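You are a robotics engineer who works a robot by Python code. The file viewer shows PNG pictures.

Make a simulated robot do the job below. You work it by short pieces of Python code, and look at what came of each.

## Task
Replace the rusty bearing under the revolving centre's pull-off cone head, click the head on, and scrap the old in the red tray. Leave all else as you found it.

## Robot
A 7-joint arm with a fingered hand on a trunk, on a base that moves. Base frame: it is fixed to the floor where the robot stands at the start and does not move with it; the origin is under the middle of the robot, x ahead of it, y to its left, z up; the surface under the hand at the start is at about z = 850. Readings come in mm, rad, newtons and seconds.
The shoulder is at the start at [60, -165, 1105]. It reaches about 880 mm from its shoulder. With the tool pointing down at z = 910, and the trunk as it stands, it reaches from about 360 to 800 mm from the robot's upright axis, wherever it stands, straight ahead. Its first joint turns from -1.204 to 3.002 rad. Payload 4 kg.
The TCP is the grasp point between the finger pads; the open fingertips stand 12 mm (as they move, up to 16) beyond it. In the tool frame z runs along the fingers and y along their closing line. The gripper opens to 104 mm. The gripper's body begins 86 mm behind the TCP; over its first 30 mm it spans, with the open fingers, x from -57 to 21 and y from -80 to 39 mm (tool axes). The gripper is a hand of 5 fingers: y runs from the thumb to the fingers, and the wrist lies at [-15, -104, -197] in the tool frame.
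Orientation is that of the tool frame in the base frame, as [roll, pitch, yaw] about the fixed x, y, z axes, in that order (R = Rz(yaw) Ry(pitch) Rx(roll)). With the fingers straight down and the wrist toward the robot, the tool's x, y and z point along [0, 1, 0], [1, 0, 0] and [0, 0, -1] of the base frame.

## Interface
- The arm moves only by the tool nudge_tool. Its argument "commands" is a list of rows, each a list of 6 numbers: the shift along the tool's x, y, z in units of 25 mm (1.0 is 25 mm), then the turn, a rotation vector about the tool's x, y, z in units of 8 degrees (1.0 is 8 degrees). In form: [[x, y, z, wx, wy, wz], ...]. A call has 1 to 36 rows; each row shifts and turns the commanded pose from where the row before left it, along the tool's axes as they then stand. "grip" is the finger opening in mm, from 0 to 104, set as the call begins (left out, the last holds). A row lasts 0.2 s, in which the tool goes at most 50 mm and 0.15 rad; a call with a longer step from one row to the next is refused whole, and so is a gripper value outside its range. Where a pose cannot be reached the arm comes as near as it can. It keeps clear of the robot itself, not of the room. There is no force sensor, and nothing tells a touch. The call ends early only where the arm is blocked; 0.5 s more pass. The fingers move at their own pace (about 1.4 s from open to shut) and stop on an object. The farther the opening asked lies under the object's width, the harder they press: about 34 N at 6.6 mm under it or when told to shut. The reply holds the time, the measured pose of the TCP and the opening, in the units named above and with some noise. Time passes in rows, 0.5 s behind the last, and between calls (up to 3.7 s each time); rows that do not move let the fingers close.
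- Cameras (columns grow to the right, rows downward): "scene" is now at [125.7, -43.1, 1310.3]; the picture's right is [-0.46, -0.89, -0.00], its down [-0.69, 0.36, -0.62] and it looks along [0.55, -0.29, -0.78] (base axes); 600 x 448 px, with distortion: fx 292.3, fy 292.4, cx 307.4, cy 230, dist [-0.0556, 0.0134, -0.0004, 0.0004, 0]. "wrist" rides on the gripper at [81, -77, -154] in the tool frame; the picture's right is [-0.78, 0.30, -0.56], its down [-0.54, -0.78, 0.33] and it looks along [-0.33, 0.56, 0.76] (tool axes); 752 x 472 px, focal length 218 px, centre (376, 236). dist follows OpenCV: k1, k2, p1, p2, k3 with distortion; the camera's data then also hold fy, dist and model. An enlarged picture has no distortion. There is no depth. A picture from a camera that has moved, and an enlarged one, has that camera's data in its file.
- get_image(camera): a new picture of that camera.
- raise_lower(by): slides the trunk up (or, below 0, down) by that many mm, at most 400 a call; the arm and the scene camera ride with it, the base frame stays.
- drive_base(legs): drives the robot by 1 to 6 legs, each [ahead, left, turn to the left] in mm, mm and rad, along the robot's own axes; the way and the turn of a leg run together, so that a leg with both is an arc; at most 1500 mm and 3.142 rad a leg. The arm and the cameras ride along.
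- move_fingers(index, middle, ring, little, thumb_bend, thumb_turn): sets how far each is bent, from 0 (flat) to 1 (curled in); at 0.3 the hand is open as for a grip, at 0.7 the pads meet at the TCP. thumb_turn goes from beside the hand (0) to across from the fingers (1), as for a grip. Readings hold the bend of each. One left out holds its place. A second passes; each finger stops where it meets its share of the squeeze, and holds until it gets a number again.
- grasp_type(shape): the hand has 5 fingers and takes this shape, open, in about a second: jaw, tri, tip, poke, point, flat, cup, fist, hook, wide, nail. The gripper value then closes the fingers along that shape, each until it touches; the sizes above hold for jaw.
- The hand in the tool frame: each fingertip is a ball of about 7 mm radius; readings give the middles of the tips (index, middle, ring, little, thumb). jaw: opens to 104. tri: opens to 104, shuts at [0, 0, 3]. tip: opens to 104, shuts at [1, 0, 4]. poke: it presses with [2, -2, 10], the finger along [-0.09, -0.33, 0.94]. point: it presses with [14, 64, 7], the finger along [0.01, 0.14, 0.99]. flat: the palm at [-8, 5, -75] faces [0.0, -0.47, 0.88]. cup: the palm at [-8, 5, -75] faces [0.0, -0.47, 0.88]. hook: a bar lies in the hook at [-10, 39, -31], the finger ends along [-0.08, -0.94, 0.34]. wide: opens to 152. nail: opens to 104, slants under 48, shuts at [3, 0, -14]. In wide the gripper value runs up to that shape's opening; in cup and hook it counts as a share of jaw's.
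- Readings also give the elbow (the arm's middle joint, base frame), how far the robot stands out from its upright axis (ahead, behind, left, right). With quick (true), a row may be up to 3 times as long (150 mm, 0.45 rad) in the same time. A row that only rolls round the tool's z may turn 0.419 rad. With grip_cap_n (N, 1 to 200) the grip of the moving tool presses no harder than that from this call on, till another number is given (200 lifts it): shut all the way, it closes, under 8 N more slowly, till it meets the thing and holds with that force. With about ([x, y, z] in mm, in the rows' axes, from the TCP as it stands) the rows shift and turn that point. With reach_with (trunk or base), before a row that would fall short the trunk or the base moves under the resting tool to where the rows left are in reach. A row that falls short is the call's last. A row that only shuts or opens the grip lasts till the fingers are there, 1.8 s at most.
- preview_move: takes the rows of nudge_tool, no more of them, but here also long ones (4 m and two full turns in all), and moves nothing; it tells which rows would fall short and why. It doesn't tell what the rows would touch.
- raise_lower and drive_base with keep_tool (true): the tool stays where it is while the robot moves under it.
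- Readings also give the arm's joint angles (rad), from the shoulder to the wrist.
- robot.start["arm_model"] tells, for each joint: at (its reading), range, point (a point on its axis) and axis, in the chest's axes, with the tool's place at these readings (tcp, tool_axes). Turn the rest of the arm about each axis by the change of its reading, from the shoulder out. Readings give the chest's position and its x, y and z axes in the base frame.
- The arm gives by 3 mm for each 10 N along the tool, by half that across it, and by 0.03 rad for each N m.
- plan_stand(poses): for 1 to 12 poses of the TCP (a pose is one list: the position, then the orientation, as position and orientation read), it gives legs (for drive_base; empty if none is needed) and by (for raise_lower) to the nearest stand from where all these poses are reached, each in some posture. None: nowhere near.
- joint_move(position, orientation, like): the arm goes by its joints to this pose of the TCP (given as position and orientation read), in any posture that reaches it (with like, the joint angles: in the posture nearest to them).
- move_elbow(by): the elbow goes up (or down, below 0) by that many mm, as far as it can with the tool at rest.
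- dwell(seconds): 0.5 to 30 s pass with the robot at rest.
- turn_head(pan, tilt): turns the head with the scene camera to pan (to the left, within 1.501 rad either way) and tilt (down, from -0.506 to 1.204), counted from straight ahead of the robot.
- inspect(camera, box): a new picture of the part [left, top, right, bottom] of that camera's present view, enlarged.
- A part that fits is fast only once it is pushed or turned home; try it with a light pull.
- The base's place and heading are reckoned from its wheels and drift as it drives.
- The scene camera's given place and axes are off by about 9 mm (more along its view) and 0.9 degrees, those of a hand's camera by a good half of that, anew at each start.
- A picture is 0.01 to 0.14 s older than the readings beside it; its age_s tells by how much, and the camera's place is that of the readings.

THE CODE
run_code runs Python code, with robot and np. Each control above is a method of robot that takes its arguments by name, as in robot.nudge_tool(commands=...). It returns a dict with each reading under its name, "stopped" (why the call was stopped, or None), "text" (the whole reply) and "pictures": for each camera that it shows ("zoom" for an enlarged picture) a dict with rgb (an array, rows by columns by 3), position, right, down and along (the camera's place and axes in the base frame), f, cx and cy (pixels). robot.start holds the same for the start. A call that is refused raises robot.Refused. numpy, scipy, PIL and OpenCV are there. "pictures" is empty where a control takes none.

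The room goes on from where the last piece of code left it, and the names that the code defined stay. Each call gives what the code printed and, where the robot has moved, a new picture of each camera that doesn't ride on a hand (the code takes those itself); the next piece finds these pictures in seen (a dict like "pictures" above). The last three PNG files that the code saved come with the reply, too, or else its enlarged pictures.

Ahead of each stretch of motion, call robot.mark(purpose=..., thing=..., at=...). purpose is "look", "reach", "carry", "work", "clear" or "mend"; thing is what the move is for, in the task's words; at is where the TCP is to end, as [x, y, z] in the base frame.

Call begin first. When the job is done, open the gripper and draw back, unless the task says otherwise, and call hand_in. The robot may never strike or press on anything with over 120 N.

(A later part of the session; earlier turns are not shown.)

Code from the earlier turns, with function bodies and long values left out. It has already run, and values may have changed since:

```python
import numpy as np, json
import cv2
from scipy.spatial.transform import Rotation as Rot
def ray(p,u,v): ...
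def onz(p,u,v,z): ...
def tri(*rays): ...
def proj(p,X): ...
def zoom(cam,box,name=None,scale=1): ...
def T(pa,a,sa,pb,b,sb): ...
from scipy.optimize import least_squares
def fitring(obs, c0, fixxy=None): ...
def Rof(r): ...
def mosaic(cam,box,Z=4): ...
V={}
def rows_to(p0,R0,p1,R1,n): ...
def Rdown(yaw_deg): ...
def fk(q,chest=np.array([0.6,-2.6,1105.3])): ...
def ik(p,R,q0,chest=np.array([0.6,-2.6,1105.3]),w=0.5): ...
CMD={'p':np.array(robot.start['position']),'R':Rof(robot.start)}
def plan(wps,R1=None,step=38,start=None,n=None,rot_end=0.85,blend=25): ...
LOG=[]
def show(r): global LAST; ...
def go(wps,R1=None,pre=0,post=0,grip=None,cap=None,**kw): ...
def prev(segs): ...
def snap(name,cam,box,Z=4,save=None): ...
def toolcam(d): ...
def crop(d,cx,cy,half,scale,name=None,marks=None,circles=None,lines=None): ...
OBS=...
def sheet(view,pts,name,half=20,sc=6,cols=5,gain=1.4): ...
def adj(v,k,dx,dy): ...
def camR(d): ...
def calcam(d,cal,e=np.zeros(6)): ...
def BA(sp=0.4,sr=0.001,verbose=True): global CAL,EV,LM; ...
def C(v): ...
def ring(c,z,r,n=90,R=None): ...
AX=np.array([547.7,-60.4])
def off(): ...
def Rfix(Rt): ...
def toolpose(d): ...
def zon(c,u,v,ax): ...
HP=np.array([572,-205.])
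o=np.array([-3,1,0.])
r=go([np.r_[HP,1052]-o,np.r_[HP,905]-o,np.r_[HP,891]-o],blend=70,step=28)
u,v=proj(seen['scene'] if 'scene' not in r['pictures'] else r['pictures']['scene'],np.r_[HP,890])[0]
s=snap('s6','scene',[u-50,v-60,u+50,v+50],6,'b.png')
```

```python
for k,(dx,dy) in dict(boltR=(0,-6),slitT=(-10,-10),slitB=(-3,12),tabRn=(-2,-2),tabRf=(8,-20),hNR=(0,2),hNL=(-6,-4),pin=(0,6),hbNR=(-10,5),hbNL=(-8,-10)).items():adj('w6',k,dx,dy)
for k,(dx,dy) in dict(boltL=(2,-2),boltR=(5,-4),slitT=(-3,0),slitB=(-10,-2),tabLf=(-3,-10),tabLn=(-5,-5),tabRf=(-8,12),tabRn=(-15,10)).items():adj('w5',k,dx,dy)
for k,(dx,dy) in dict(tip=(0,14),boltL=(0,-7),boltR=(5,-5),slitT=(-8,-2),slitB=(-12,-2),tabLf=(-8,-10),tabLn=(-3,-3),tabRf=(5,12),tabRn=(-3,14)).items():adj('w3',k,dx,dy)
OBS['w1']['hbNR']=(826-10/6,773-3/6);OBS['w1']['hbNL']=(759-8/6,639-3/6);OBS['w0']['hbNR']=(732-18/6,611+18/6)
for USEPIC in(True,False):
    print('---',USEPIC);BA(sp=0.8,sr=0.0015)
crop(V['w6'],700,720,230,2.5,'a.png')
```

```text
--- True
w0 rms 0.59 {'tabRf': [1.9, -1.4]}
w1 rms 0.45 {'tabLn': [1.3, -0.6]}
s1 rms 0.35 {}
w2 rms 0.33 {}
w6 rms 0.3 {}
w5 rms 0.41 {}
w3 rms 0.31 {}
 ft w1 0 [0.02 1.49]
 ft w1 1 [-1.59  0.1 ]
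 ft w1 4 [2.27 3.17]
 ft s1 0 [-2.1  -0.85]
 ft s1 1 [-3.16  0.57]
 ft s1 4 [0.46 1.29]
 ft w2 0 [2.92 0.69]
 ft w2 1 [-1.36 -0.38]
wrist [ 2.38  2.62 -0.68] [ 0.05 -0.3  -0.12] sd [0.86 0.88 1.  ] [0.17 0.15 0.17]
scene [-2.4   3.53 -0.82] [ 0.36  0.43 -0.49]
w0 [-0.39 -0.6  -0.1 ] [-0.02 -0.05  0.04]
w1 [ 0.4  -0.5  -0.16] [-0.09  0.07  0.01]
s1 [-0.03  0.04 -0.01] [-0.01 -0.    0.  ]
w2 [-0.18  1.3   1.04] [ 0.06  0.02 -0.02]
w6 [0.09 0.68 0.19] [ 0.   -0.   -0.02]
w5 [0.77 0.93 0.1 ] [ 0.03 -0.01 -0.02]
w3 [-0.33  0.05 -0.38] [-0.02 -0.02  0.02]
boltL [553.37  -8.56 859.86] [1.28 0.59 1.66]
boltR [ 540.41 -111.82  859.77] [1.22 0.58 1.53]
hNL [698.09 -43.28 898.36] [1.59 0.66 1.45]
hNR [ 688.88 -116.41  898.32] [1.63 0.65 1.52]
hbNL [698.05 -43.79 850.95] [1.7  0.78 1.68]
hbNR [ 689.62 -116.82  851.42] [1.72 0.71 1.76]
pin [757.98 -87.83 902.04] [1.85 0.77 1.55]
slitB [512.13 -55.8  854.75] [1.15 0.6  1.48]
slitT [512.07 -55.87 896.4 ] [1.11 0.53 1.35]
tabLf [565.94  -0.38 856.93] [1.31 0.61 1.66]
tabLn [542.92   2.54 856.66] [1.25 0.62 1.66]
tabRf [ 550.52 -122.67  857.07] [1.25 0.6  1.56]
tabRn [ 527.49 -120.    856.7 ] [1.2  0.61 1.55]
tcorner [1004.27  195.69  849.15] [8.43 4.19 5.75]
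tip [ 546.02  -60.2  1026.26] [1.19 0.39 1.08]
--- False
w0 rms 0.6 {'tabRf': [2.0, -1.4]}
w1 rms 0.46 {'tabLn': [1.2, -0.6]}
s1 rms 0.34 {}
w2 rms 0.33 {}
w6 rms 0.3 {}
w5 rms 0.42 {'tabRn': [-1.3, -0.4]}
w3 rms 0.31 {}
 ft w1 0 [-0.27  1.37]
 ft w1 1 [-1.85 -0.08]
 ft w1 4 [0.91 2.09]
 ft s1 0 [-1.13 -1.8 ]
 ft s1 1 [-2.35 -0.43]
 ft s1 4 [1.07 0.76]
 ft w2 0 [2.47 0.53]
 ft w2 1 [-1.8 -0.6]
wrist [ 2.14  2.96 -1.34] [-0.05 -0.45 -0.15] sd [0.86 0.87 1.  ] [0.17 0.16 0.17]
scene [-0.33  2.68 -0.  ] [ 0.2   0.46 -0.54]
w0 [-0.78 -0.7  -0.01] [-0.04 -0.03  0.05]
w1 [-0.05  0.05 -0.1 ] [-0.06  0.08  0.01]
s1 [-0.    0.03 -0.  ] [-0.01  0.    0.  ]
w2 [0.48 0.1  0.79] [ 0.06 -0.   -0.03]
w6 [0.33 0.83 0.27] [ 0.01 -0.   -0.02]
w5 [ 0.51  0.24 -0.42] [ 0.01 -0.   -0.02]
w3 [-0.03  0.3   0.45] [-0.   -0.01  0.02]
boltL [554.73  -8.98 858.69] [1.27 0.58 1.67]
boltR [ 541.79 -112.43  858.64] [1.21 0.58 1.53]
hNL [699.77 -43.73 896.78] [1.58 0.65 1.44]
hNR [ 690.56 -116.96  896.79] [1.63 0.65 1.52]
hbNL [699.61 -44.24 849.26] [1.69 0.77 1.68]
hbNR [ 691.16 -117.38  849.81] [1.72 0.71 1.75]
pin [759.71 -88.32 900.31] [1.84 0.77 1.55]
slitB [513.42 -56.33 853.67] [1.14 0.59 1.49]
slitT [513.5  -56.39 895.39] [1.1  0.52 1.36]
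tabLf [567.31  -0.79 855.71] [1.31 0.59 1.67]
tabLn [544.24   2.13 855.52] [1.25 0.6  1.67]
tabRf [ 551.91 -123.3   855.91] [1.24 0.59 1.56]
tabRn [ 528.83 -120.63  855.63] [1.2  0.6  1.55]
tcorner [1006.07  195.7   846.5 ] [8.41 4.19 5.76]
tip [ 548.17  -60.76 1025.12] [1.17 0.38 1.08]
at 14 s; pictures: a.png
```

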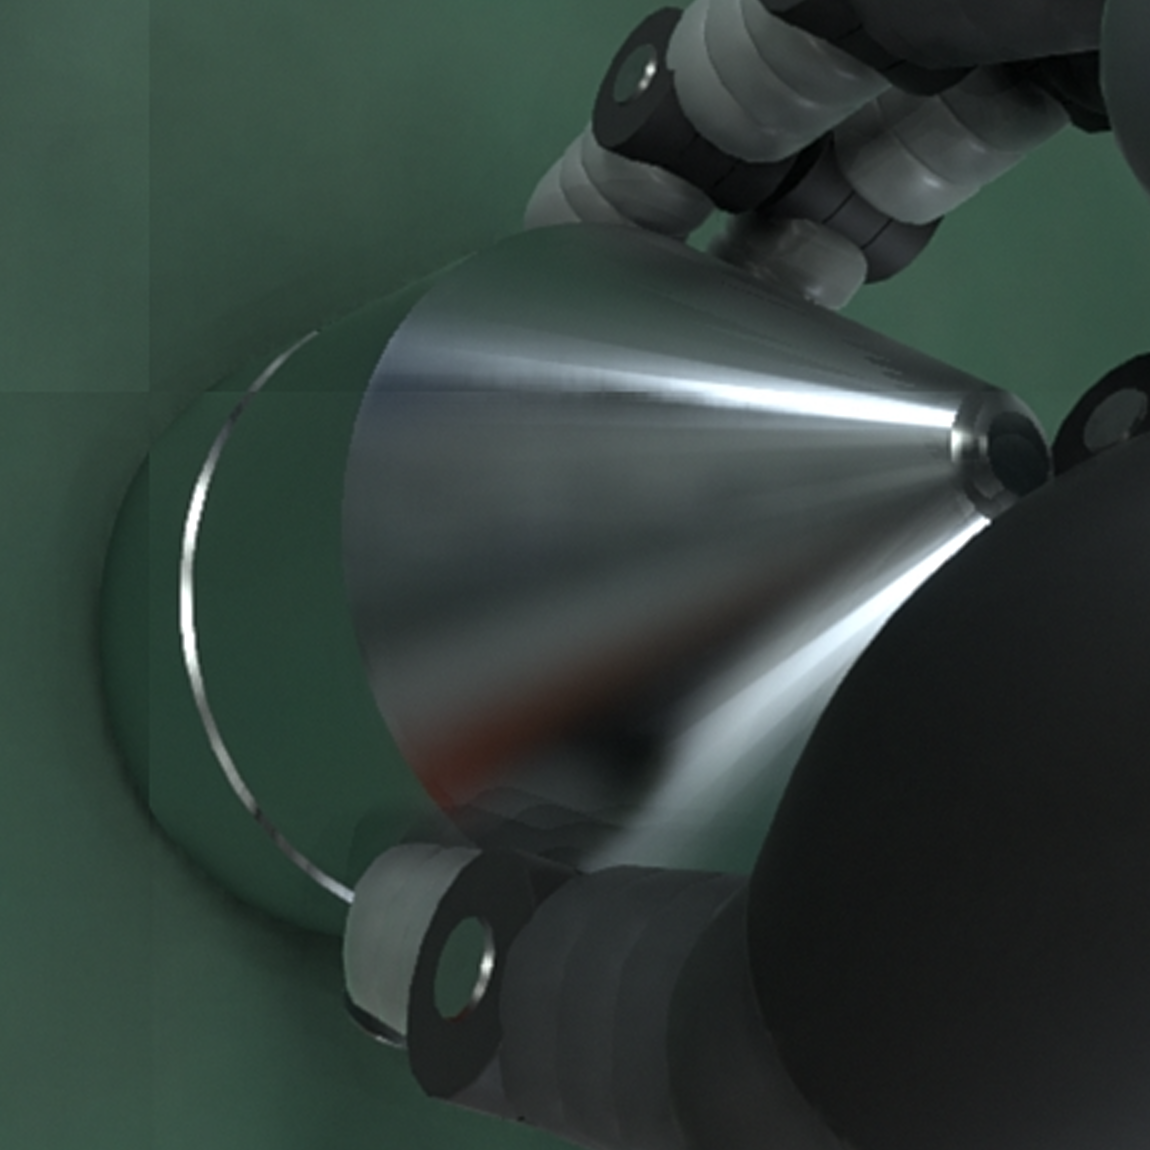

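```python
r=go([CMD['p']+[0,0,-4]],n=2)
d=snap('w7','wrist',[270,190,460,360],5)
HEADSET=(CMD['p'].copy(),CMD['R'].copy(),dict(LOG[-1]))
crop(V['w7'],525,450,290,2,'a.png')
s=snap('s7','scene',[170,150,245,245],6,'b.png');s['twin']='w7'
```

```text
t 14.6 stopped None pos [574.1, -202.5, 889.5] err [-0.9  3.5  2.5] rot err [ 0.06 -0.19 -0.02] grip 40.5
 tips [[10.3, 31.7, 4.3], [-8.3, 32.7, 4.0], [-25.2, -5.4, -64.5], [-37.1, -5.1, -70.8], [1.0, -32.2, 3.2]] bend [0.51, 0.51, 1.0, 1.0, 0.55, 1.0]
 q [-0.977, 2.197, 0.723, 1.81, -1.48, 0.534, -2.88] chest [3.4, -3.8, 1104.5]
at 15 s; pictures: scene, a.png, b.png
```

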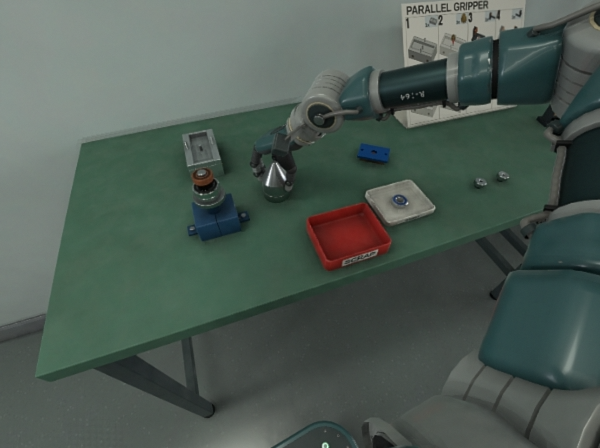

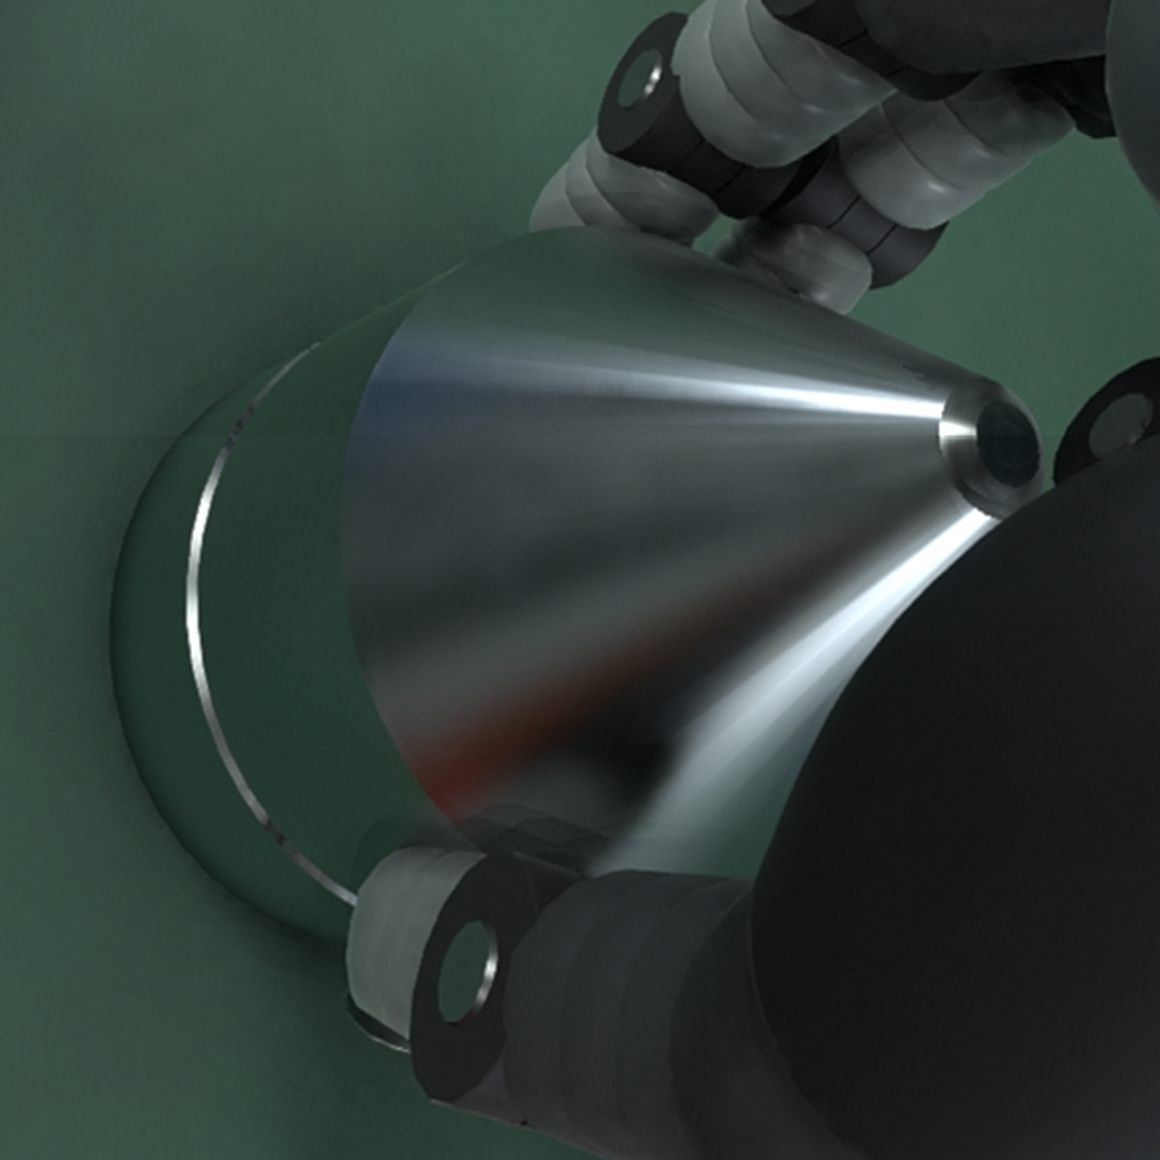

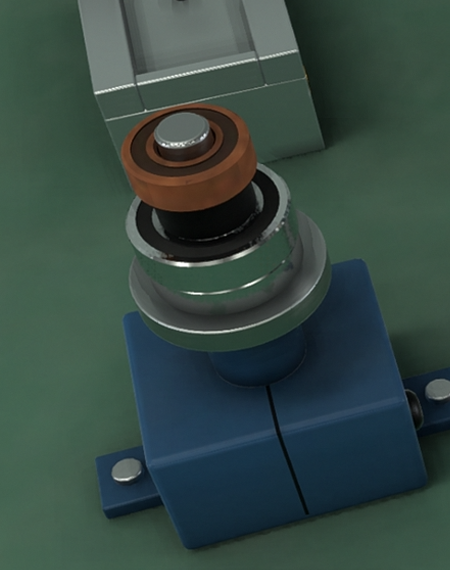

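```python
AX=LM['tip'][:2].copy()
robot.mark(purpose='clear',thing='cone head',at=[574,-203,985])
r=robot.nudge_tool(commands=[[0]*6],grip=78);show(r)
d=snap('w8','wrist',[270,190,460,360],5)
robot.mark(purpose='reach',thing='rusty bearing',at=[548.2,-60.7,979])
o=np.array([-2.7,1.3,0.])
r=go([np.r_[CMD['p'][:2],990],np.r_[AX-o[:2]+[5,-40],1030],np.r_[AX,1012]-o],blend=40,step=35)
d=snap('w9','wrist',[250,190,440,380],6,'a.png')
s=snap('s9','scene',[160,110,320,250],6,'b.png');s['twin']='w9'
```

```text
t 16.3 stopped None pos [574.5, -203.0, 887.3] err [-0.5  3.   0.3] rot err [ 0.   -0.09 -0.02] grip 77.8
 tips [[8.1, 46.4, 4.6], [-8.5, 47.0, 3.5], [-25.4, -7.0, -56.1], [-36.9, -6.7, -63.3], [0.7, -46.9, 3.7]] bend [0.4, 0.4, 0.96, 0.97, 0.41, 0.99]
 q [-0.983, 2.197, 0.719, 1.808, -1.484, 0.529, -2.878] chest [3.0, -3.5, 1104.1]
t 18.8 stopped None pos [548.6, -60.8, 1012.3] err [-2.27  1.26  0.3 ] rot err [ 0.03 -0.14 -0.14] grip 77.8
 tips [[8.1, 46.4, 4.6], [-8.5, 47.0, 3.5], [-25.6, -7.5, -55.6], [-35.9, -8.6, -61.3], [0.7, -46.9, 3.7]] bend [0.4, 0.4, 0.95, 0.96, 0.41, 0.99]
 q [-0.805, 2.466, 0.906, 1.894, -1.431, 0.735, -2.506] chest [3.2, -2.6, 1107.0]
at 19 s; pictures: scene, a.png, b.png
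```

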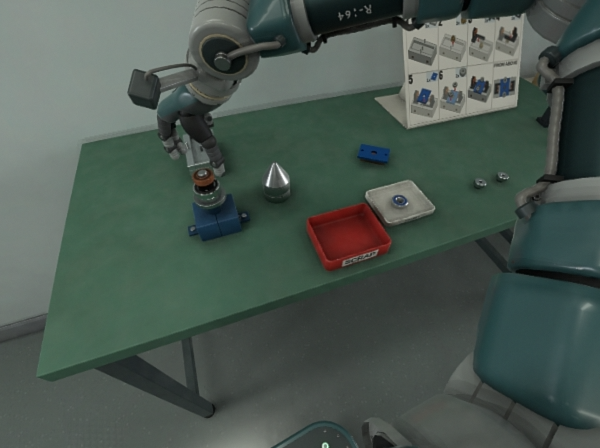

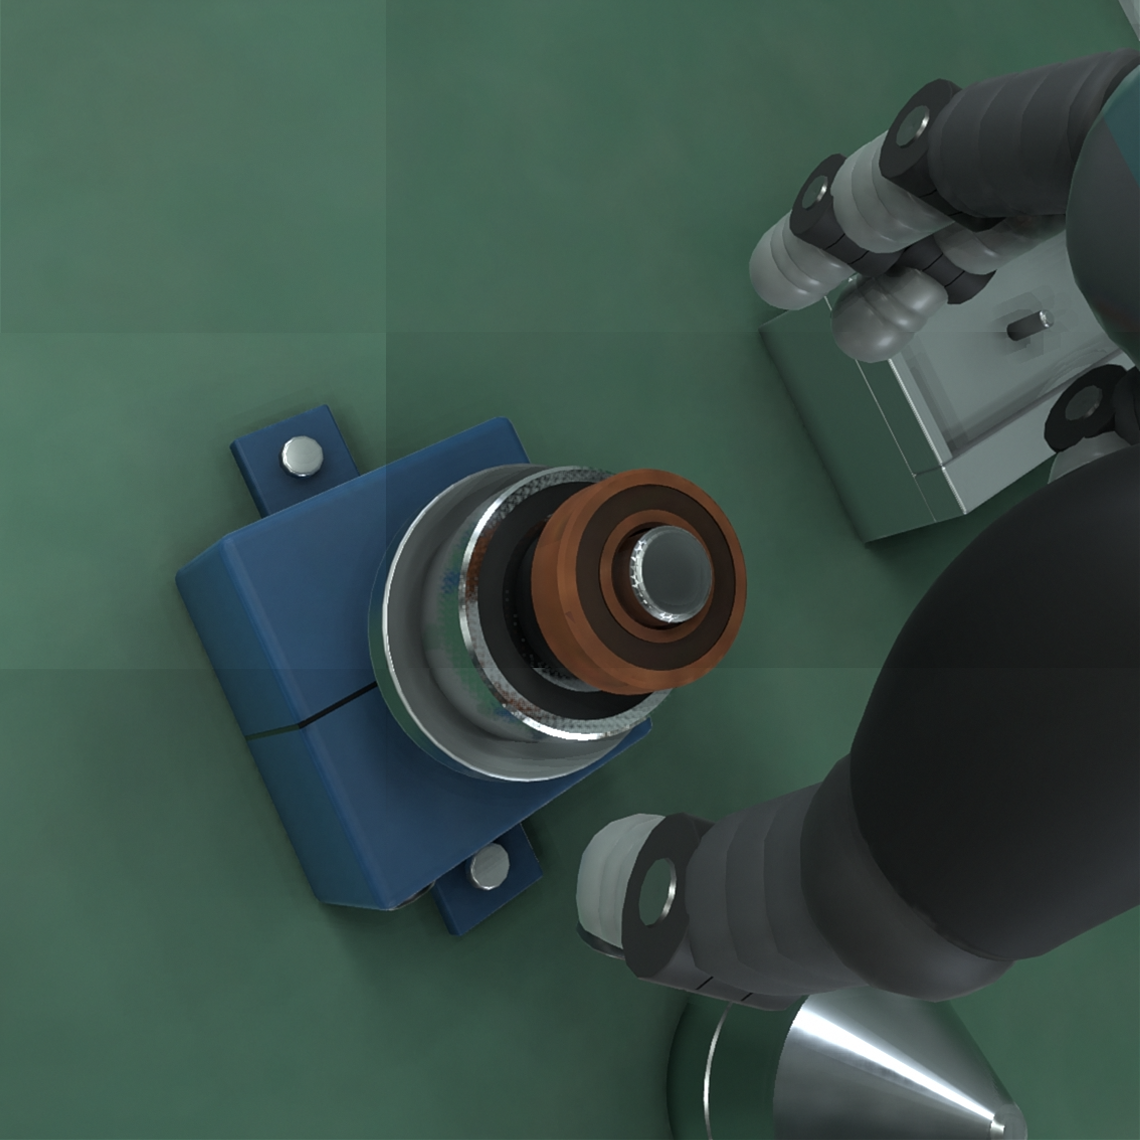

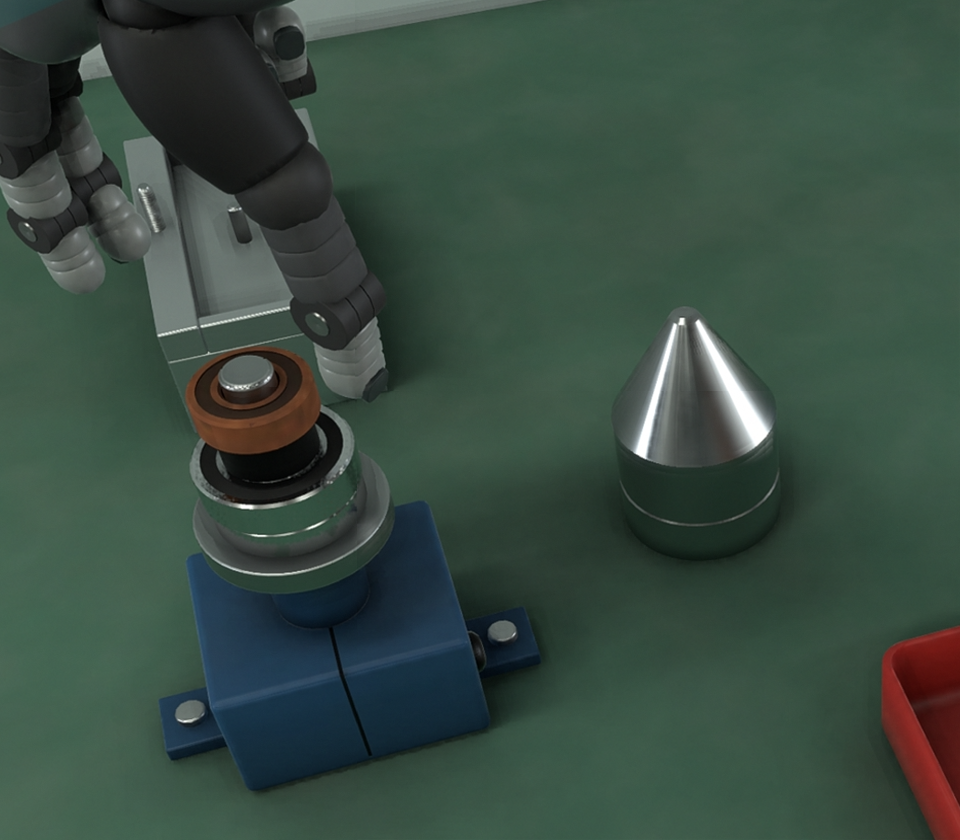

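```python
from scipy.ndimage import map_coordinates, gaussian_filter
def track(view,ref,keys=None,half=16,search=14,verbose=True):
    # carry landmark picks over from a reference view by plane-warped template matching
    c=C(view);cr=C(ref);out={}
    g=cv2.cvtColor(V[view]['rgb'],cv2.COLOR_RGB2GRAY).astype(np.float32);gr=cv2.cvtColor(V[ref]['rgb'],cv2.COLOR_RGB2GRAY).astype(np.float32)
    for k in keys or OBS[ref]:
        if k not in LM or k not in OBS[ref]: continue
        X=LM[k];P=X+np.array([[0,0,0],[2,0,0],[0,2,0.]]);a=proj(c,P);b=proj(cr,P);b+=np.array(OBS[ref][k])-b[0]
        u,v=np.round(a[0]).astype(int)
        if min(u,v)<half+search or u+half+search>=g.shape[1] or v+half+search>=g.shape[0]: continue
        M=cv2.getAffineTransform((a-a[0]+half).astype(np.float32),b.astype(np.float32))
        t=cv2.warpAffine(gr,M,(2*half+1,2*half+1),flags=cv2.INTER_LINEAR|cv2.WARP_INVERSE_MAP)
        m=cv2.matchTemplate(g[v-half-search:v+half+search+1,u-half-search:u+half+search+1],t,cv2.TM_CCOEFF_NORMED)
        j,i=np.unravel_index(m.argmax(),m.shape)
        if m[j,i]<0.8 or min(i,j)==0 or max(i,j)==2*search: continue
        di=(m[j,i-1]-m[j,i+1])/(2*(m[j,i-1]-2*m[j,i]+m[j,i+1]));dj=(m[j-1,i]-m[j+1,i])/(2*(m[j-1,i]-2*m[j,i]+m[j+1,i]))
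        out[k]=(u+i+di-search,v+j+dj-search)
    if verbose: print(view,'tracked',list(out))
    return out
def locate(view,obs,sp=1.0,sr=0.002):
    ks=list(obs)
    def res(e): return np.r_[(proj(calcam(V[view],CAL,e),[LM[k] for k in ks])-np.array([obs[k] for k in ks])).ravel()/0.7,e[:3]/sp,e[3:]/sr]
    s=least_squares(res,np.zeros(6),x_scale=[1,1,1,.002,.002,.002],loss='soft_l1');EV[view]=s.x
    print(view,'pose corr',s.x[:3],np.degrees(s.x[3:]),'rms px',(s.fun[:-6]*0.7).std().round(2))
CL=['boltL','boltR','slitT','slitB','tabLf','tabLn','tabRf','tabRn']
o9=track('w9','w3',CL,half=24);o9.update(track('w9','w1',['pin','hNR']));locate('w9',o9)
for v in('s7','s9'): locate(v,track(v,'s1',CL+['pin','hNL']))
def edges(d,c,pts3,width,kind='edge',sig=1.0,sign=0,ch=None):
    # search along the image normal of a projected closed curve
    uv=proj(c,pts3);t=np.roll(uv,-1,0)-np.roll(uv,1,0);nrm=np.c_[t[:,1],-t[:,0]];nrm/=np.linalg.norm(nrm,axis=1)[:,None]
    if np.mean(np.sum(nrm*(uv-uv.mean(0)),1))<0:nrm=-nrm
    s=np.arange(-width,width+.01,.25);P=uv[:,None]+nrm[:,None]*s[None,:,None]
    im=d['rgb'].astype(np.float32);ims=[im[...,k] for k in range(3)] if ch is None else [im@np.array(ch,np.float32)]
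    prof=np.stack([map_coordinates(gaussian_filter(x,sig),[P[...,1],P[...,0]],order=1) for x in ims],-1)
    if kind=='ridge': sc=prof.mean(-1)-np.median(prof.mean(-1),1)[:,None]
    else:
        g=np.gradient(prof,axis=1)*4;sc=np.linalg.norm(g,axis=-1) if sign==0 else sign*g.mean(-1)
    j=sc.argmax(1);ok=(j>0)&(j<len(s)-1)
    return P[np.arange(len(j)),j],sc.max(1)*ok
def ringfit(items,x0,free=(0,1,2,3),iters=2,verbose=True):
    # horizontal circle (x,y,z,r); items: (view, angle mask fn or None, width, kwargs)
    x=np.array(x0,float);free=list(free)
    for it in range(iters):
        obs=[]
        for v,mask,w,kw in items:
            c=C(v);e,sc=edges(V[v],c,ring(x[:2],x[2],x[3],120),w if it==0 else max(2.5,w/2),**kw);a=np.arange(120)*3
            m=(sc>0.35*np.median(sc[mask(a)] if mask else sc))&(mask(a) if mask else True);obs.append((c,e[m]))
        def res(y):
            z=x.copy();z[free]=y;out=[]
            for c,e in obs:
                D=np.array(c['along'])+np.outer((e[:,0]-c['cx'])/c['f'],c['right'])+np.outer((e[:,1]-c['cy'])/c['f'],c['down'])
                X=c['position']+D*((z[2]-c['position'][2])/D[:,2])[:,None];out.append(np.hypot(X[:,0]-z[0],X[:,1]-z[1])-z[3])
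            return np.concatenate(out)
        s=least_squares(res,x[free],loss='cauchy',f_scale=0.15);x[free]=s.x
    if verbose:print('ring',x,'med res',np.median(np.abs(s.fun)).round(2),len(s.fun))
    return x
print(zon(C('w9'),671,573,AX),zon(C('w9'),657,578,AX),zon(C('s7'),181,129,AX),zon(C('s7'),186,143,AX))
X=zon(C('w9'),657,578,AX)
crop(V['w9'],620,590,160,3.5,'a.png',lines=[proj(C('w9'),ring(AX,z,rr)) for z,rr in((981,14.5),(981,7.7),(986.5,7),(970,17.5),(980,17.5))])
crop(V['s7'],200,170,100,5,'b.png',lines=[proj(C('s7'),ring(AX,z,rr)) for z,rr in((981,14.5),(981,7.7),(986.5,7),(970,17.5),(980,17.5))])
```

```text
w9 tracked ['boltL', 'boltR', 'slitT', 'slitB', 'tabLf', 'tabLn', 'tabRf', 'tabRn']
w9 tracked ['pin', 'hNR']
w9 pose corr [ 0.24 -0.4  -0.3 ] [-0.11 -0.1   0.06] rms px 0.55
s7 tracked ['boltL', 'slitT', 'slitB', 'tabLf', 'tabLn']
s7 pose corr [ 0.01 -0.1   0.38] [-0.03  0.02  0.03] rms px 0.57
s9 tracked ['boltL', 'boltR', 'slitT', 'slitB', 'tabLf', 'tabLn', 'tabRf', 'tabRn']
s9 pose corr [ 0.24 -0.25 -0.03] [0.   0.01 0.02] rms px 0.58
[548.1  -60.97 986.42] [548.07 -61.06 981.88] [548.16 -60.86 987.34] [548.16 -60.88 982.3 ]
at 19 s; pictures: a.png, b.png
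```

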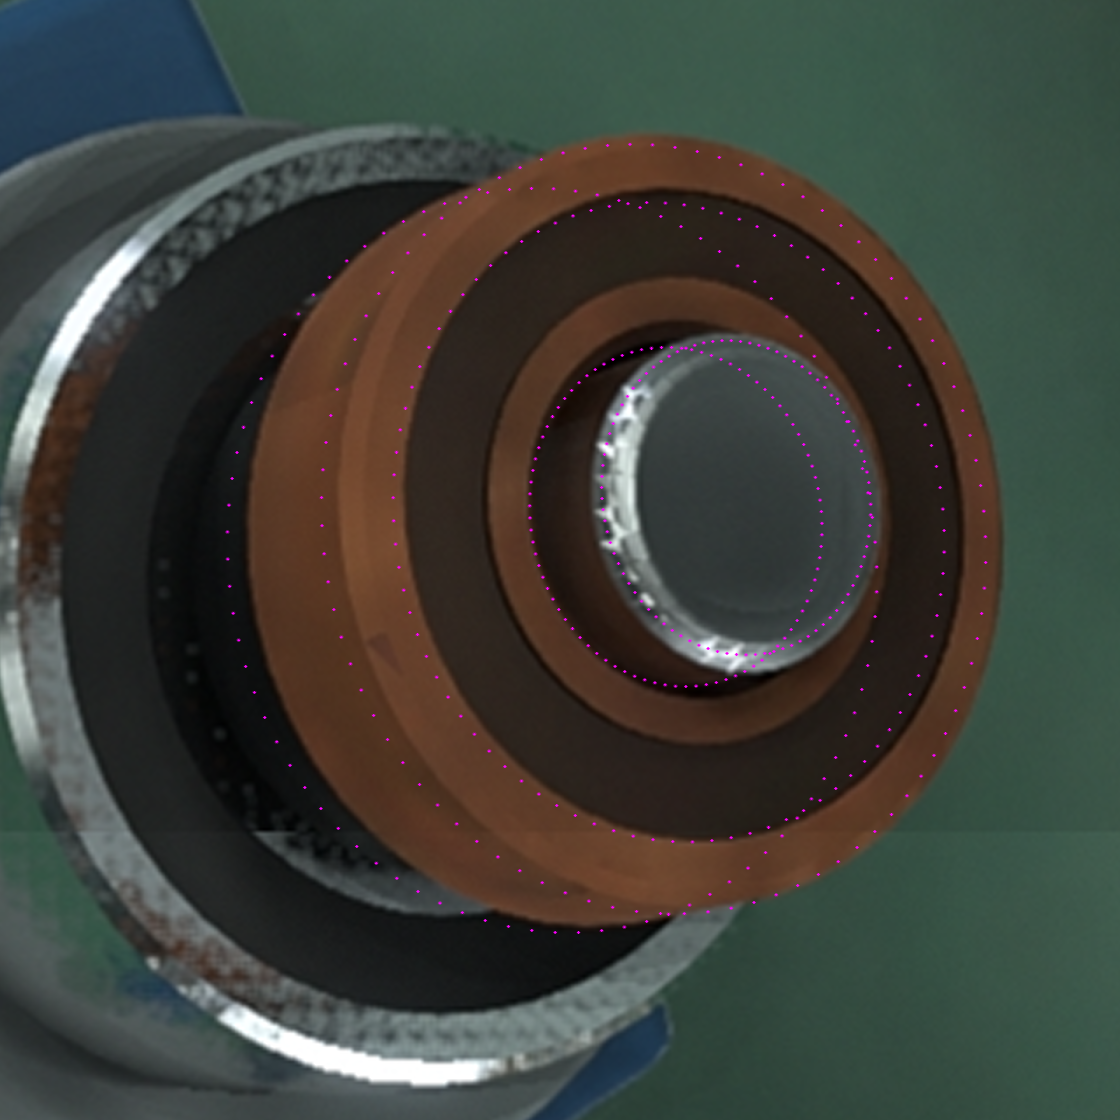

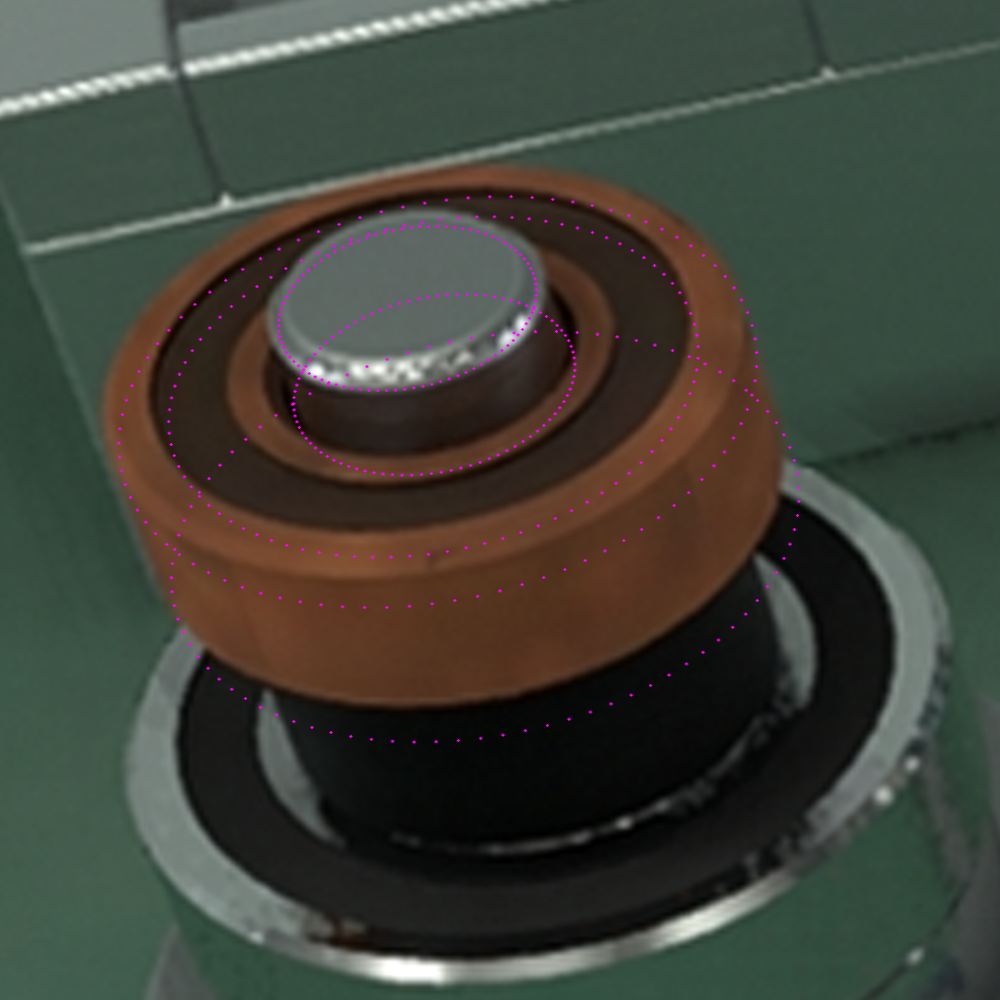

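```python
red=dict(ch=(1,0,0))
seal=ringfit([('w9',None,6,dict(sign=1,**red)),('s7',None,6,dict(sign=1,**red)),('s9',None,6,dict(sign=1,**red))],[*AX,982.3,14.7])
ringfit([('w9',None,6,dict(sign=1,**red))],seal,free=(0,1,3));ringfit([('s7',None,4,dict(sign=1,**red))],seal,free=(0,1,3))
near=lambda a:(a>70)&(a<290)
inner=ringfit([('w9',near,5,dict(sign=-1,**red))],[*seal[:3],10.5],free=(0,1,3))
bore=ringfit([('w9',lambda a:(a>70)&(a<270),5,dict(sign=1,**red))],[*seal[:3],8.3],free=(3,))
outer=ringfit([('w9',lambda a:(a<70)|(a>290),6,dict(ch=(1,-1,0),sign=-1)),('s7',lambda a:(a<70)|(a>290),5,dict(ch=(1,-1,0),sign=-1))],[*seal[:2],seal[2]-0.8,17.5],free=(3,))
low=ringfit([('w9',lambda a:(a>100)&(a<250),6,dict(ch=(1,-1,0),sign=-1)),('s7',lambda a:(a>100)&(a<250),6,dict(ch=(1,-1,0),sign=-1))],[*seal[:2],972.5,outer[3]],free=(2,))
post=ringfit([('w9',None,5,dict(ch=(0,0,1),sign=-1)),('s7',None,4,dict(ch=(0,0,1),sign=-1))],[*AX,986.8,7.4])
```

```text
ring [547.78 -60.51 983.31  14.69] med res 0.05 360
ring [547.76 -60.5  983.31  14.66] med res 0.01 120
ring [547.86 -60.53 983.31  14.73] med res 0.01 120
ring [547.78 -60.51 983.31  10.48] med res 0.01 73
ring [547.78 -60.51 983.31   8.51] med res 0.04 65
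ring [547.78 -60.51 982.51  17.43] med res 0.1 94
ring [547.78 -60.51 972.97  17.43] med res 0.04 100
ring [547.53 -60.78 987.5    7.53] med res 0.06 238
at 19 s; pictures: none, as the robot has not moved
```

```python
AX=np.array([547.7,-60.65])
t,R=C('w9')['tp'];print(t,np.degrees(Rot.from_matrix(R@Rdown(30).T).as_rotvec()))
tgt=np.r_[AX,982]
r=go([CMD['p']+(tgt-t)],grip=52,n=5)
d=snap('w10','wrist',[250,190,440,380],6,'a.png')
locate('w10',track('w10','w3',CL,half=24))
sl=ringfit([('w10',None,8,dict(sign=1,**red))],seal,free=(0,1,2))
t,R=C('w10')['tp'];print('tool',t,'bearing top in tool',R.T@(sl[:3]-t))
```

```text
[ 548.84  -61.2  1012.  ] [ 0.02 -0.03 -0.04]
t 20.0 stopped None pos [548.3, -59.8, 980.9] err [-1.42  1.71 -1.1 ] rot err [-0.03 -0.26  0.09] grip 51.3
 tips [[7.4, 33.9, 4.3], [-8.7, 32.0, 3.7], [-25.6, -7.5, -55.6], [-36.9, -7.5, -61.7], [-0.3, -32.7, 3.5]] bend [0.49, 0.51, 0.95, 0.96, 0.5, 1.0]
 q [-0.838, 2.48, 0.859, 1.922, -1.522, 0.668, -2.431] chest [3.1, -2.6, 1107.0]
w10 tracked ['boltL', 'boltR', 'slitT', 'slitB', 'tabLf', 'tabLn', 'tabRf', 'tabRn']
w10 pose corr [0.02 0.44 0.75] [-0.05 -0.12 -0.02] rms px 0.55
ring [548.33 -60.62 982.42  14.69] med res 0.01 120
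tool [548.32 -59.36 981.65] bearing top in tool [-1.1  -0.62 -0.77]
at 20 s; pictures: scene, a.png
```

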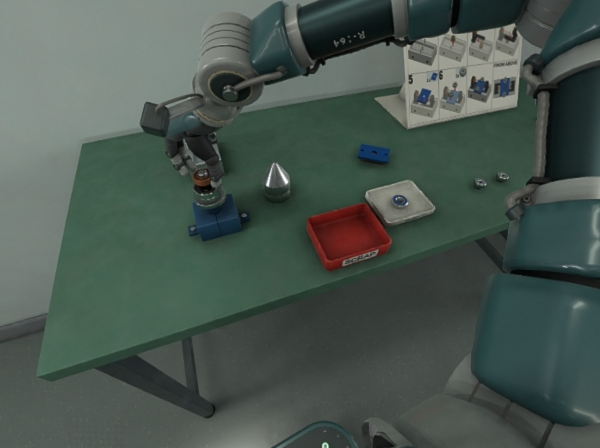

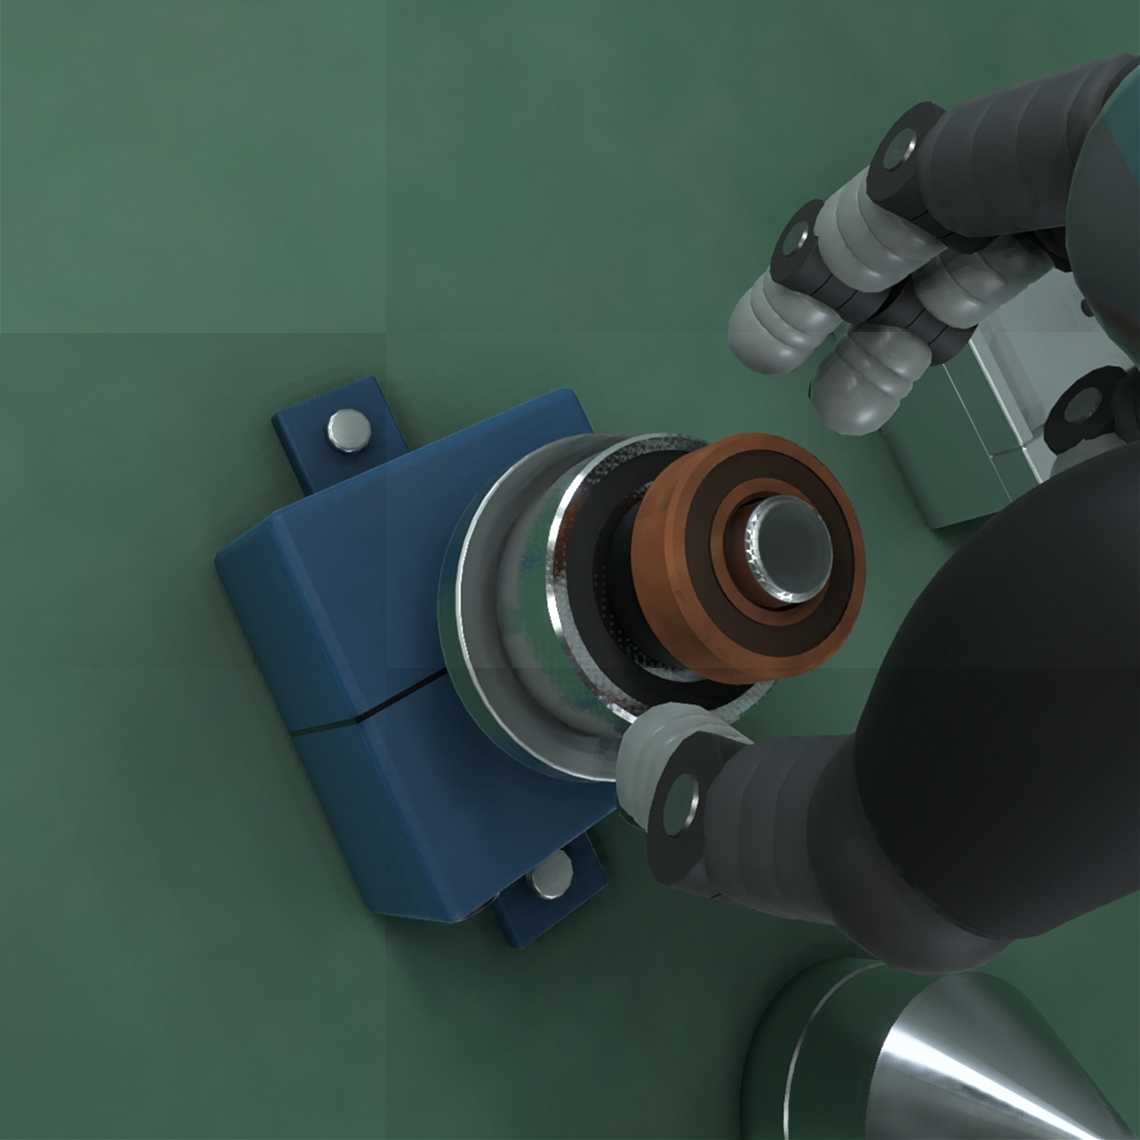

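```python
r=robot.nudge_tool(commands=[[0]*6],grip=0,grip_cap_n=16);show(r)
d=snap('w11','wrist',[250,190,440,380],6,'a.png')
if 15<r['grip_width']<40:
    robot.mark(purpose='work',thing='rusty bearing',at=[548,-60,1012])
    r=go([CMD['p']+[0,0,32]],n=7)
    d=snap('w12','wrist',[250,190,440,380],6,'b.png')
    s=snap('s12','scene',[160,110,270,250],6,'c.png');s['twin']='w12'
```

```text
t 21.5 stopped None pos [548.2, -59.8, 981.2] err [-1.52  1.71 -0.8 ] rot err [-0.03 -0.26  0.09] grip 26.4
 tips [[9.2, 19.5, 4.5], [-8.4, 19.4, 4.4], [-25.5, -7.9, -58.1], [-36.4, -8.0, -64.8], [-0.9, -22.7, 2.9]] bend [0.61, 0.6, 0.97, 0.98, 0.59, 1.0]
 q [-0.838, 2.48, 0.86, 1.922, -1.522, 0.668, -2.431] chest [3.0, -2.6, 1107.0]
t 23.4 stopped None pos [548.3, -59.7, 1015.1] err [-1.42  1.81  1.1 ] rot err [-0.03 -0.26 -0.02] grip 25.6
 tips [[9.2, 19.5, 4.5], [-8.4, 19.4, 4.4], [-24.6, -5.4, -63.9], [-37.3, -6.0, -70.0], [0.0, -23.1, 3.0]] bend [0.61, 0.6, 1.0, 1.0, 0.59, 1.0]
 q [-0.792, 2.473, 0.899, 1.892, -1.417, 0.728, -2.51] chest [3.1, -2.6, 1107.0]
at 23 s; pictures: scene, a.png, b.png, c.png
```

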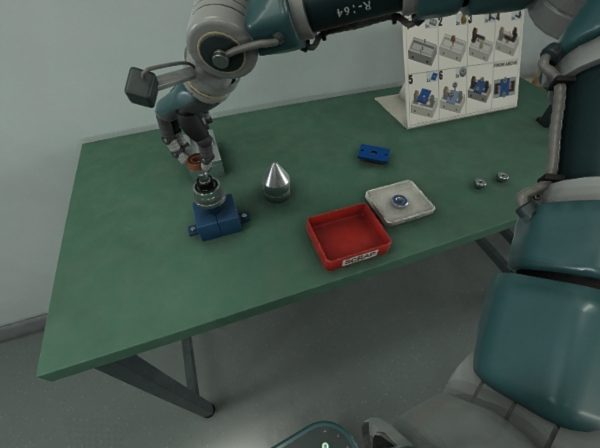

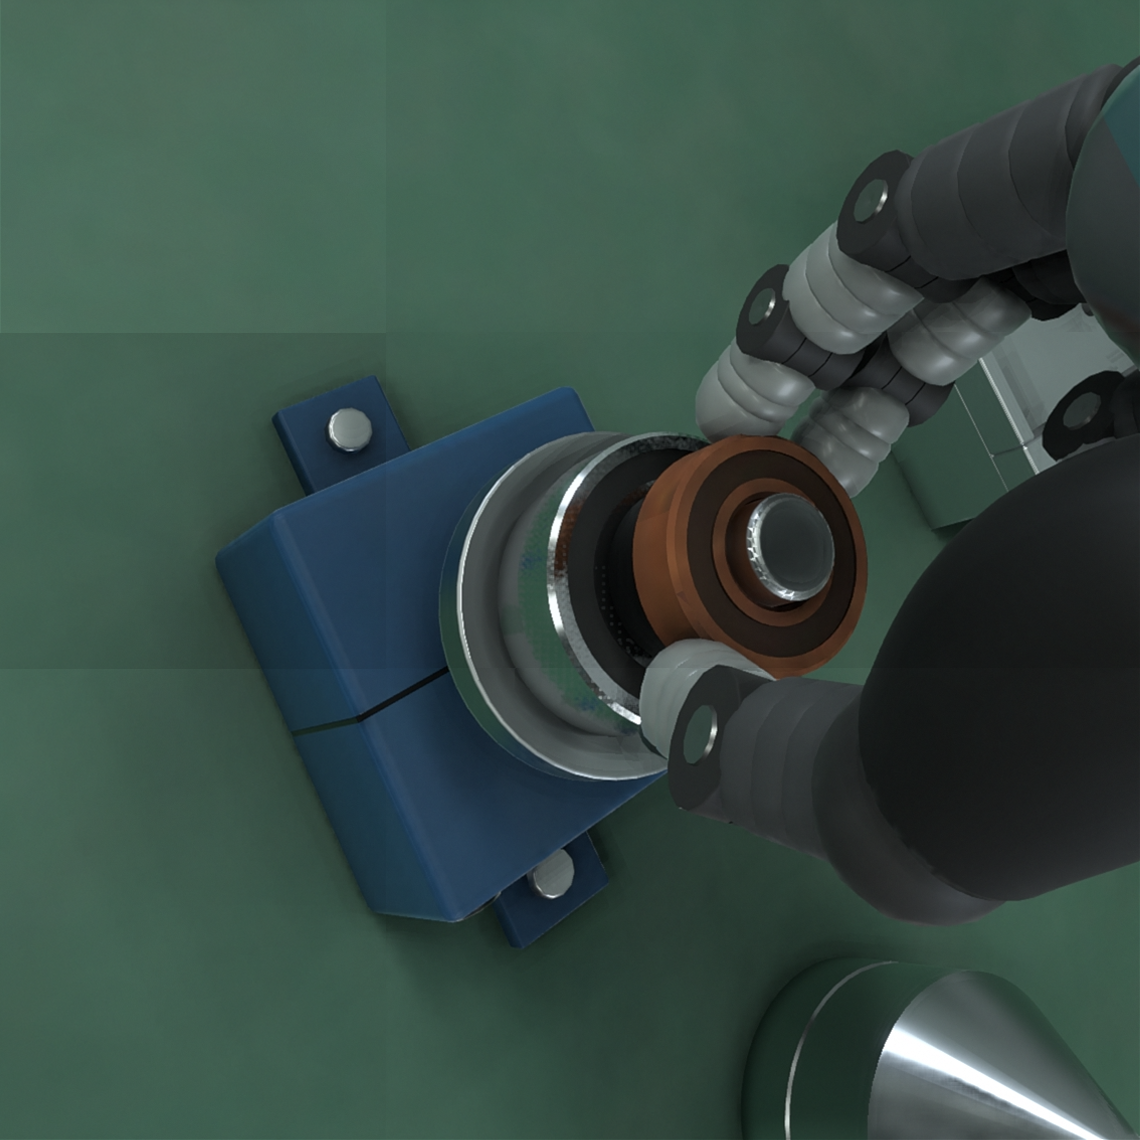

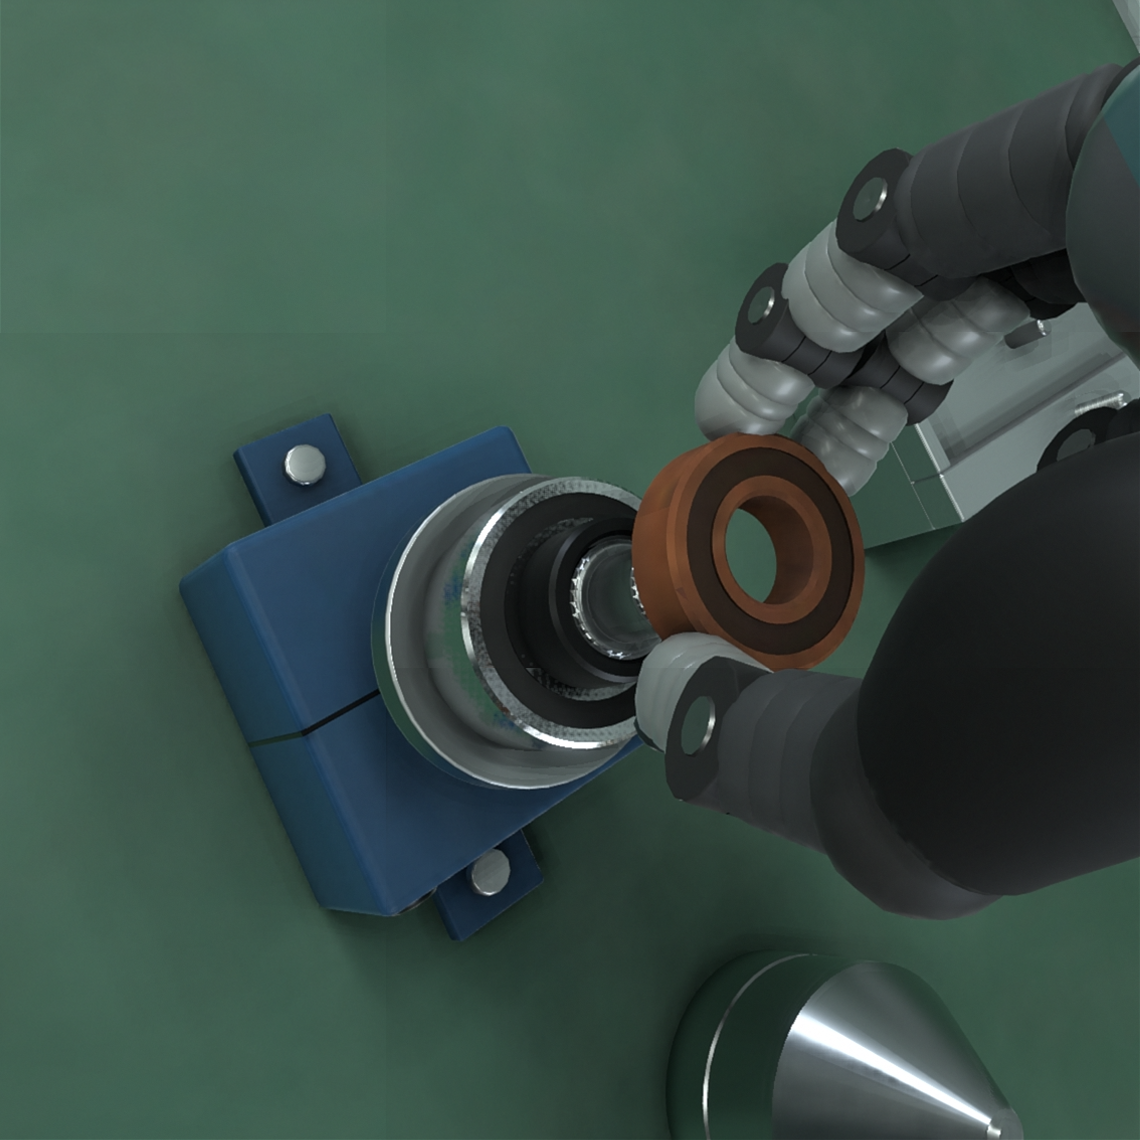

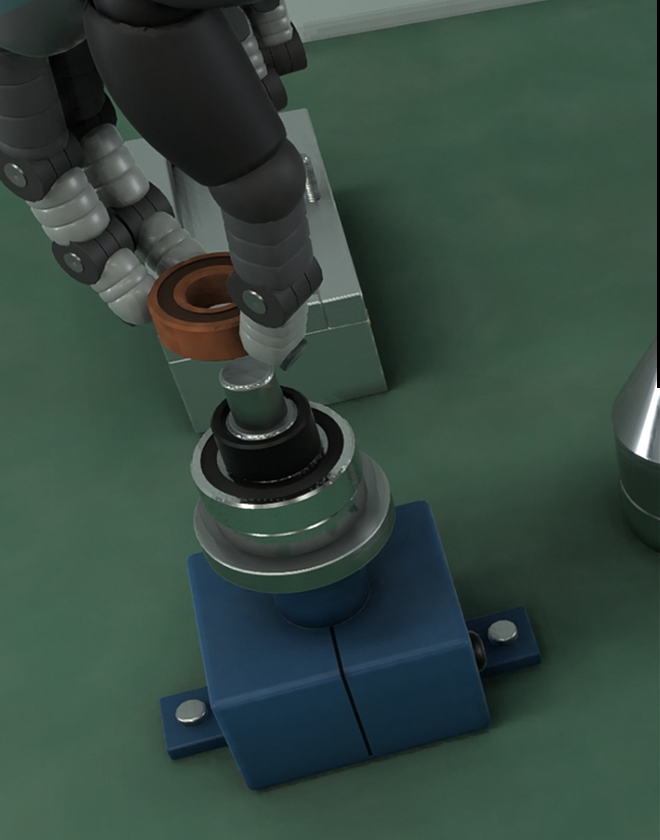

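```python
def tc(view):
    c=C(view);t,R=c['tp'];o=dict(c);o['position']=R.T@(c['position']-t)
    for k in('right','down','along'):o[k]=R.T@c[k]
    return o
c=tc('w10')
for n,uv,x in[('thumb IP',(682,805),9),('idx DIP',(796,238),16),('idx PIP',(899,149),18),('ring',(1085,403),-17)]:
    o,dd=ray(c,*uv);print(n,o+dd*(x-o[0])/dd[0])
s=snap('s12b','scene',[295,165,445,277],6,'a.png');EV['s12b']=np.zeros(6)
cs=C('s12b')
print('rim',[tri(ray(cs,a[0]*0.75,a[1]*0.75),ray(C('w0'),*b))[0] for a,b in[((103,422),(692,1010)),((547,306),(880,1143)),((755,606),(768,1345)),((256,764),(535,1207))]])
print('tcorner',LM['tcorner'])
for yaw in(0,10,20):
    print(yaw,prev([([[430,-200,1015],[395,-266,960],[395,-266,866]],Rdown(yaw)),([[395,-266,930],[428,-421,930],[428,-421,862]],Rdown(0))]))
```

```text
thumb IP [  9.   -41.44 -17.85]
idx DIP [16.   42.37 -8.09]
idx PIP [ 18.    44.98 -34.15]
ring [-17.    21.96 -40.97]
rim [array([ 451.58, -215.31,  888.76]), array([ 435.49, -333.43,  888.48]), array([ 334.79, -318.98,  891.69]), array([ 350.48, -199.34,  889.35])]
tcorner [1006.07  195.7   846.5 ]
0 (12, 'every row is in reach')
10 (10, 'every row is in reach')
20 (11, 'every row is in reach')
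at 23 s; pictures: scene, a.png
```

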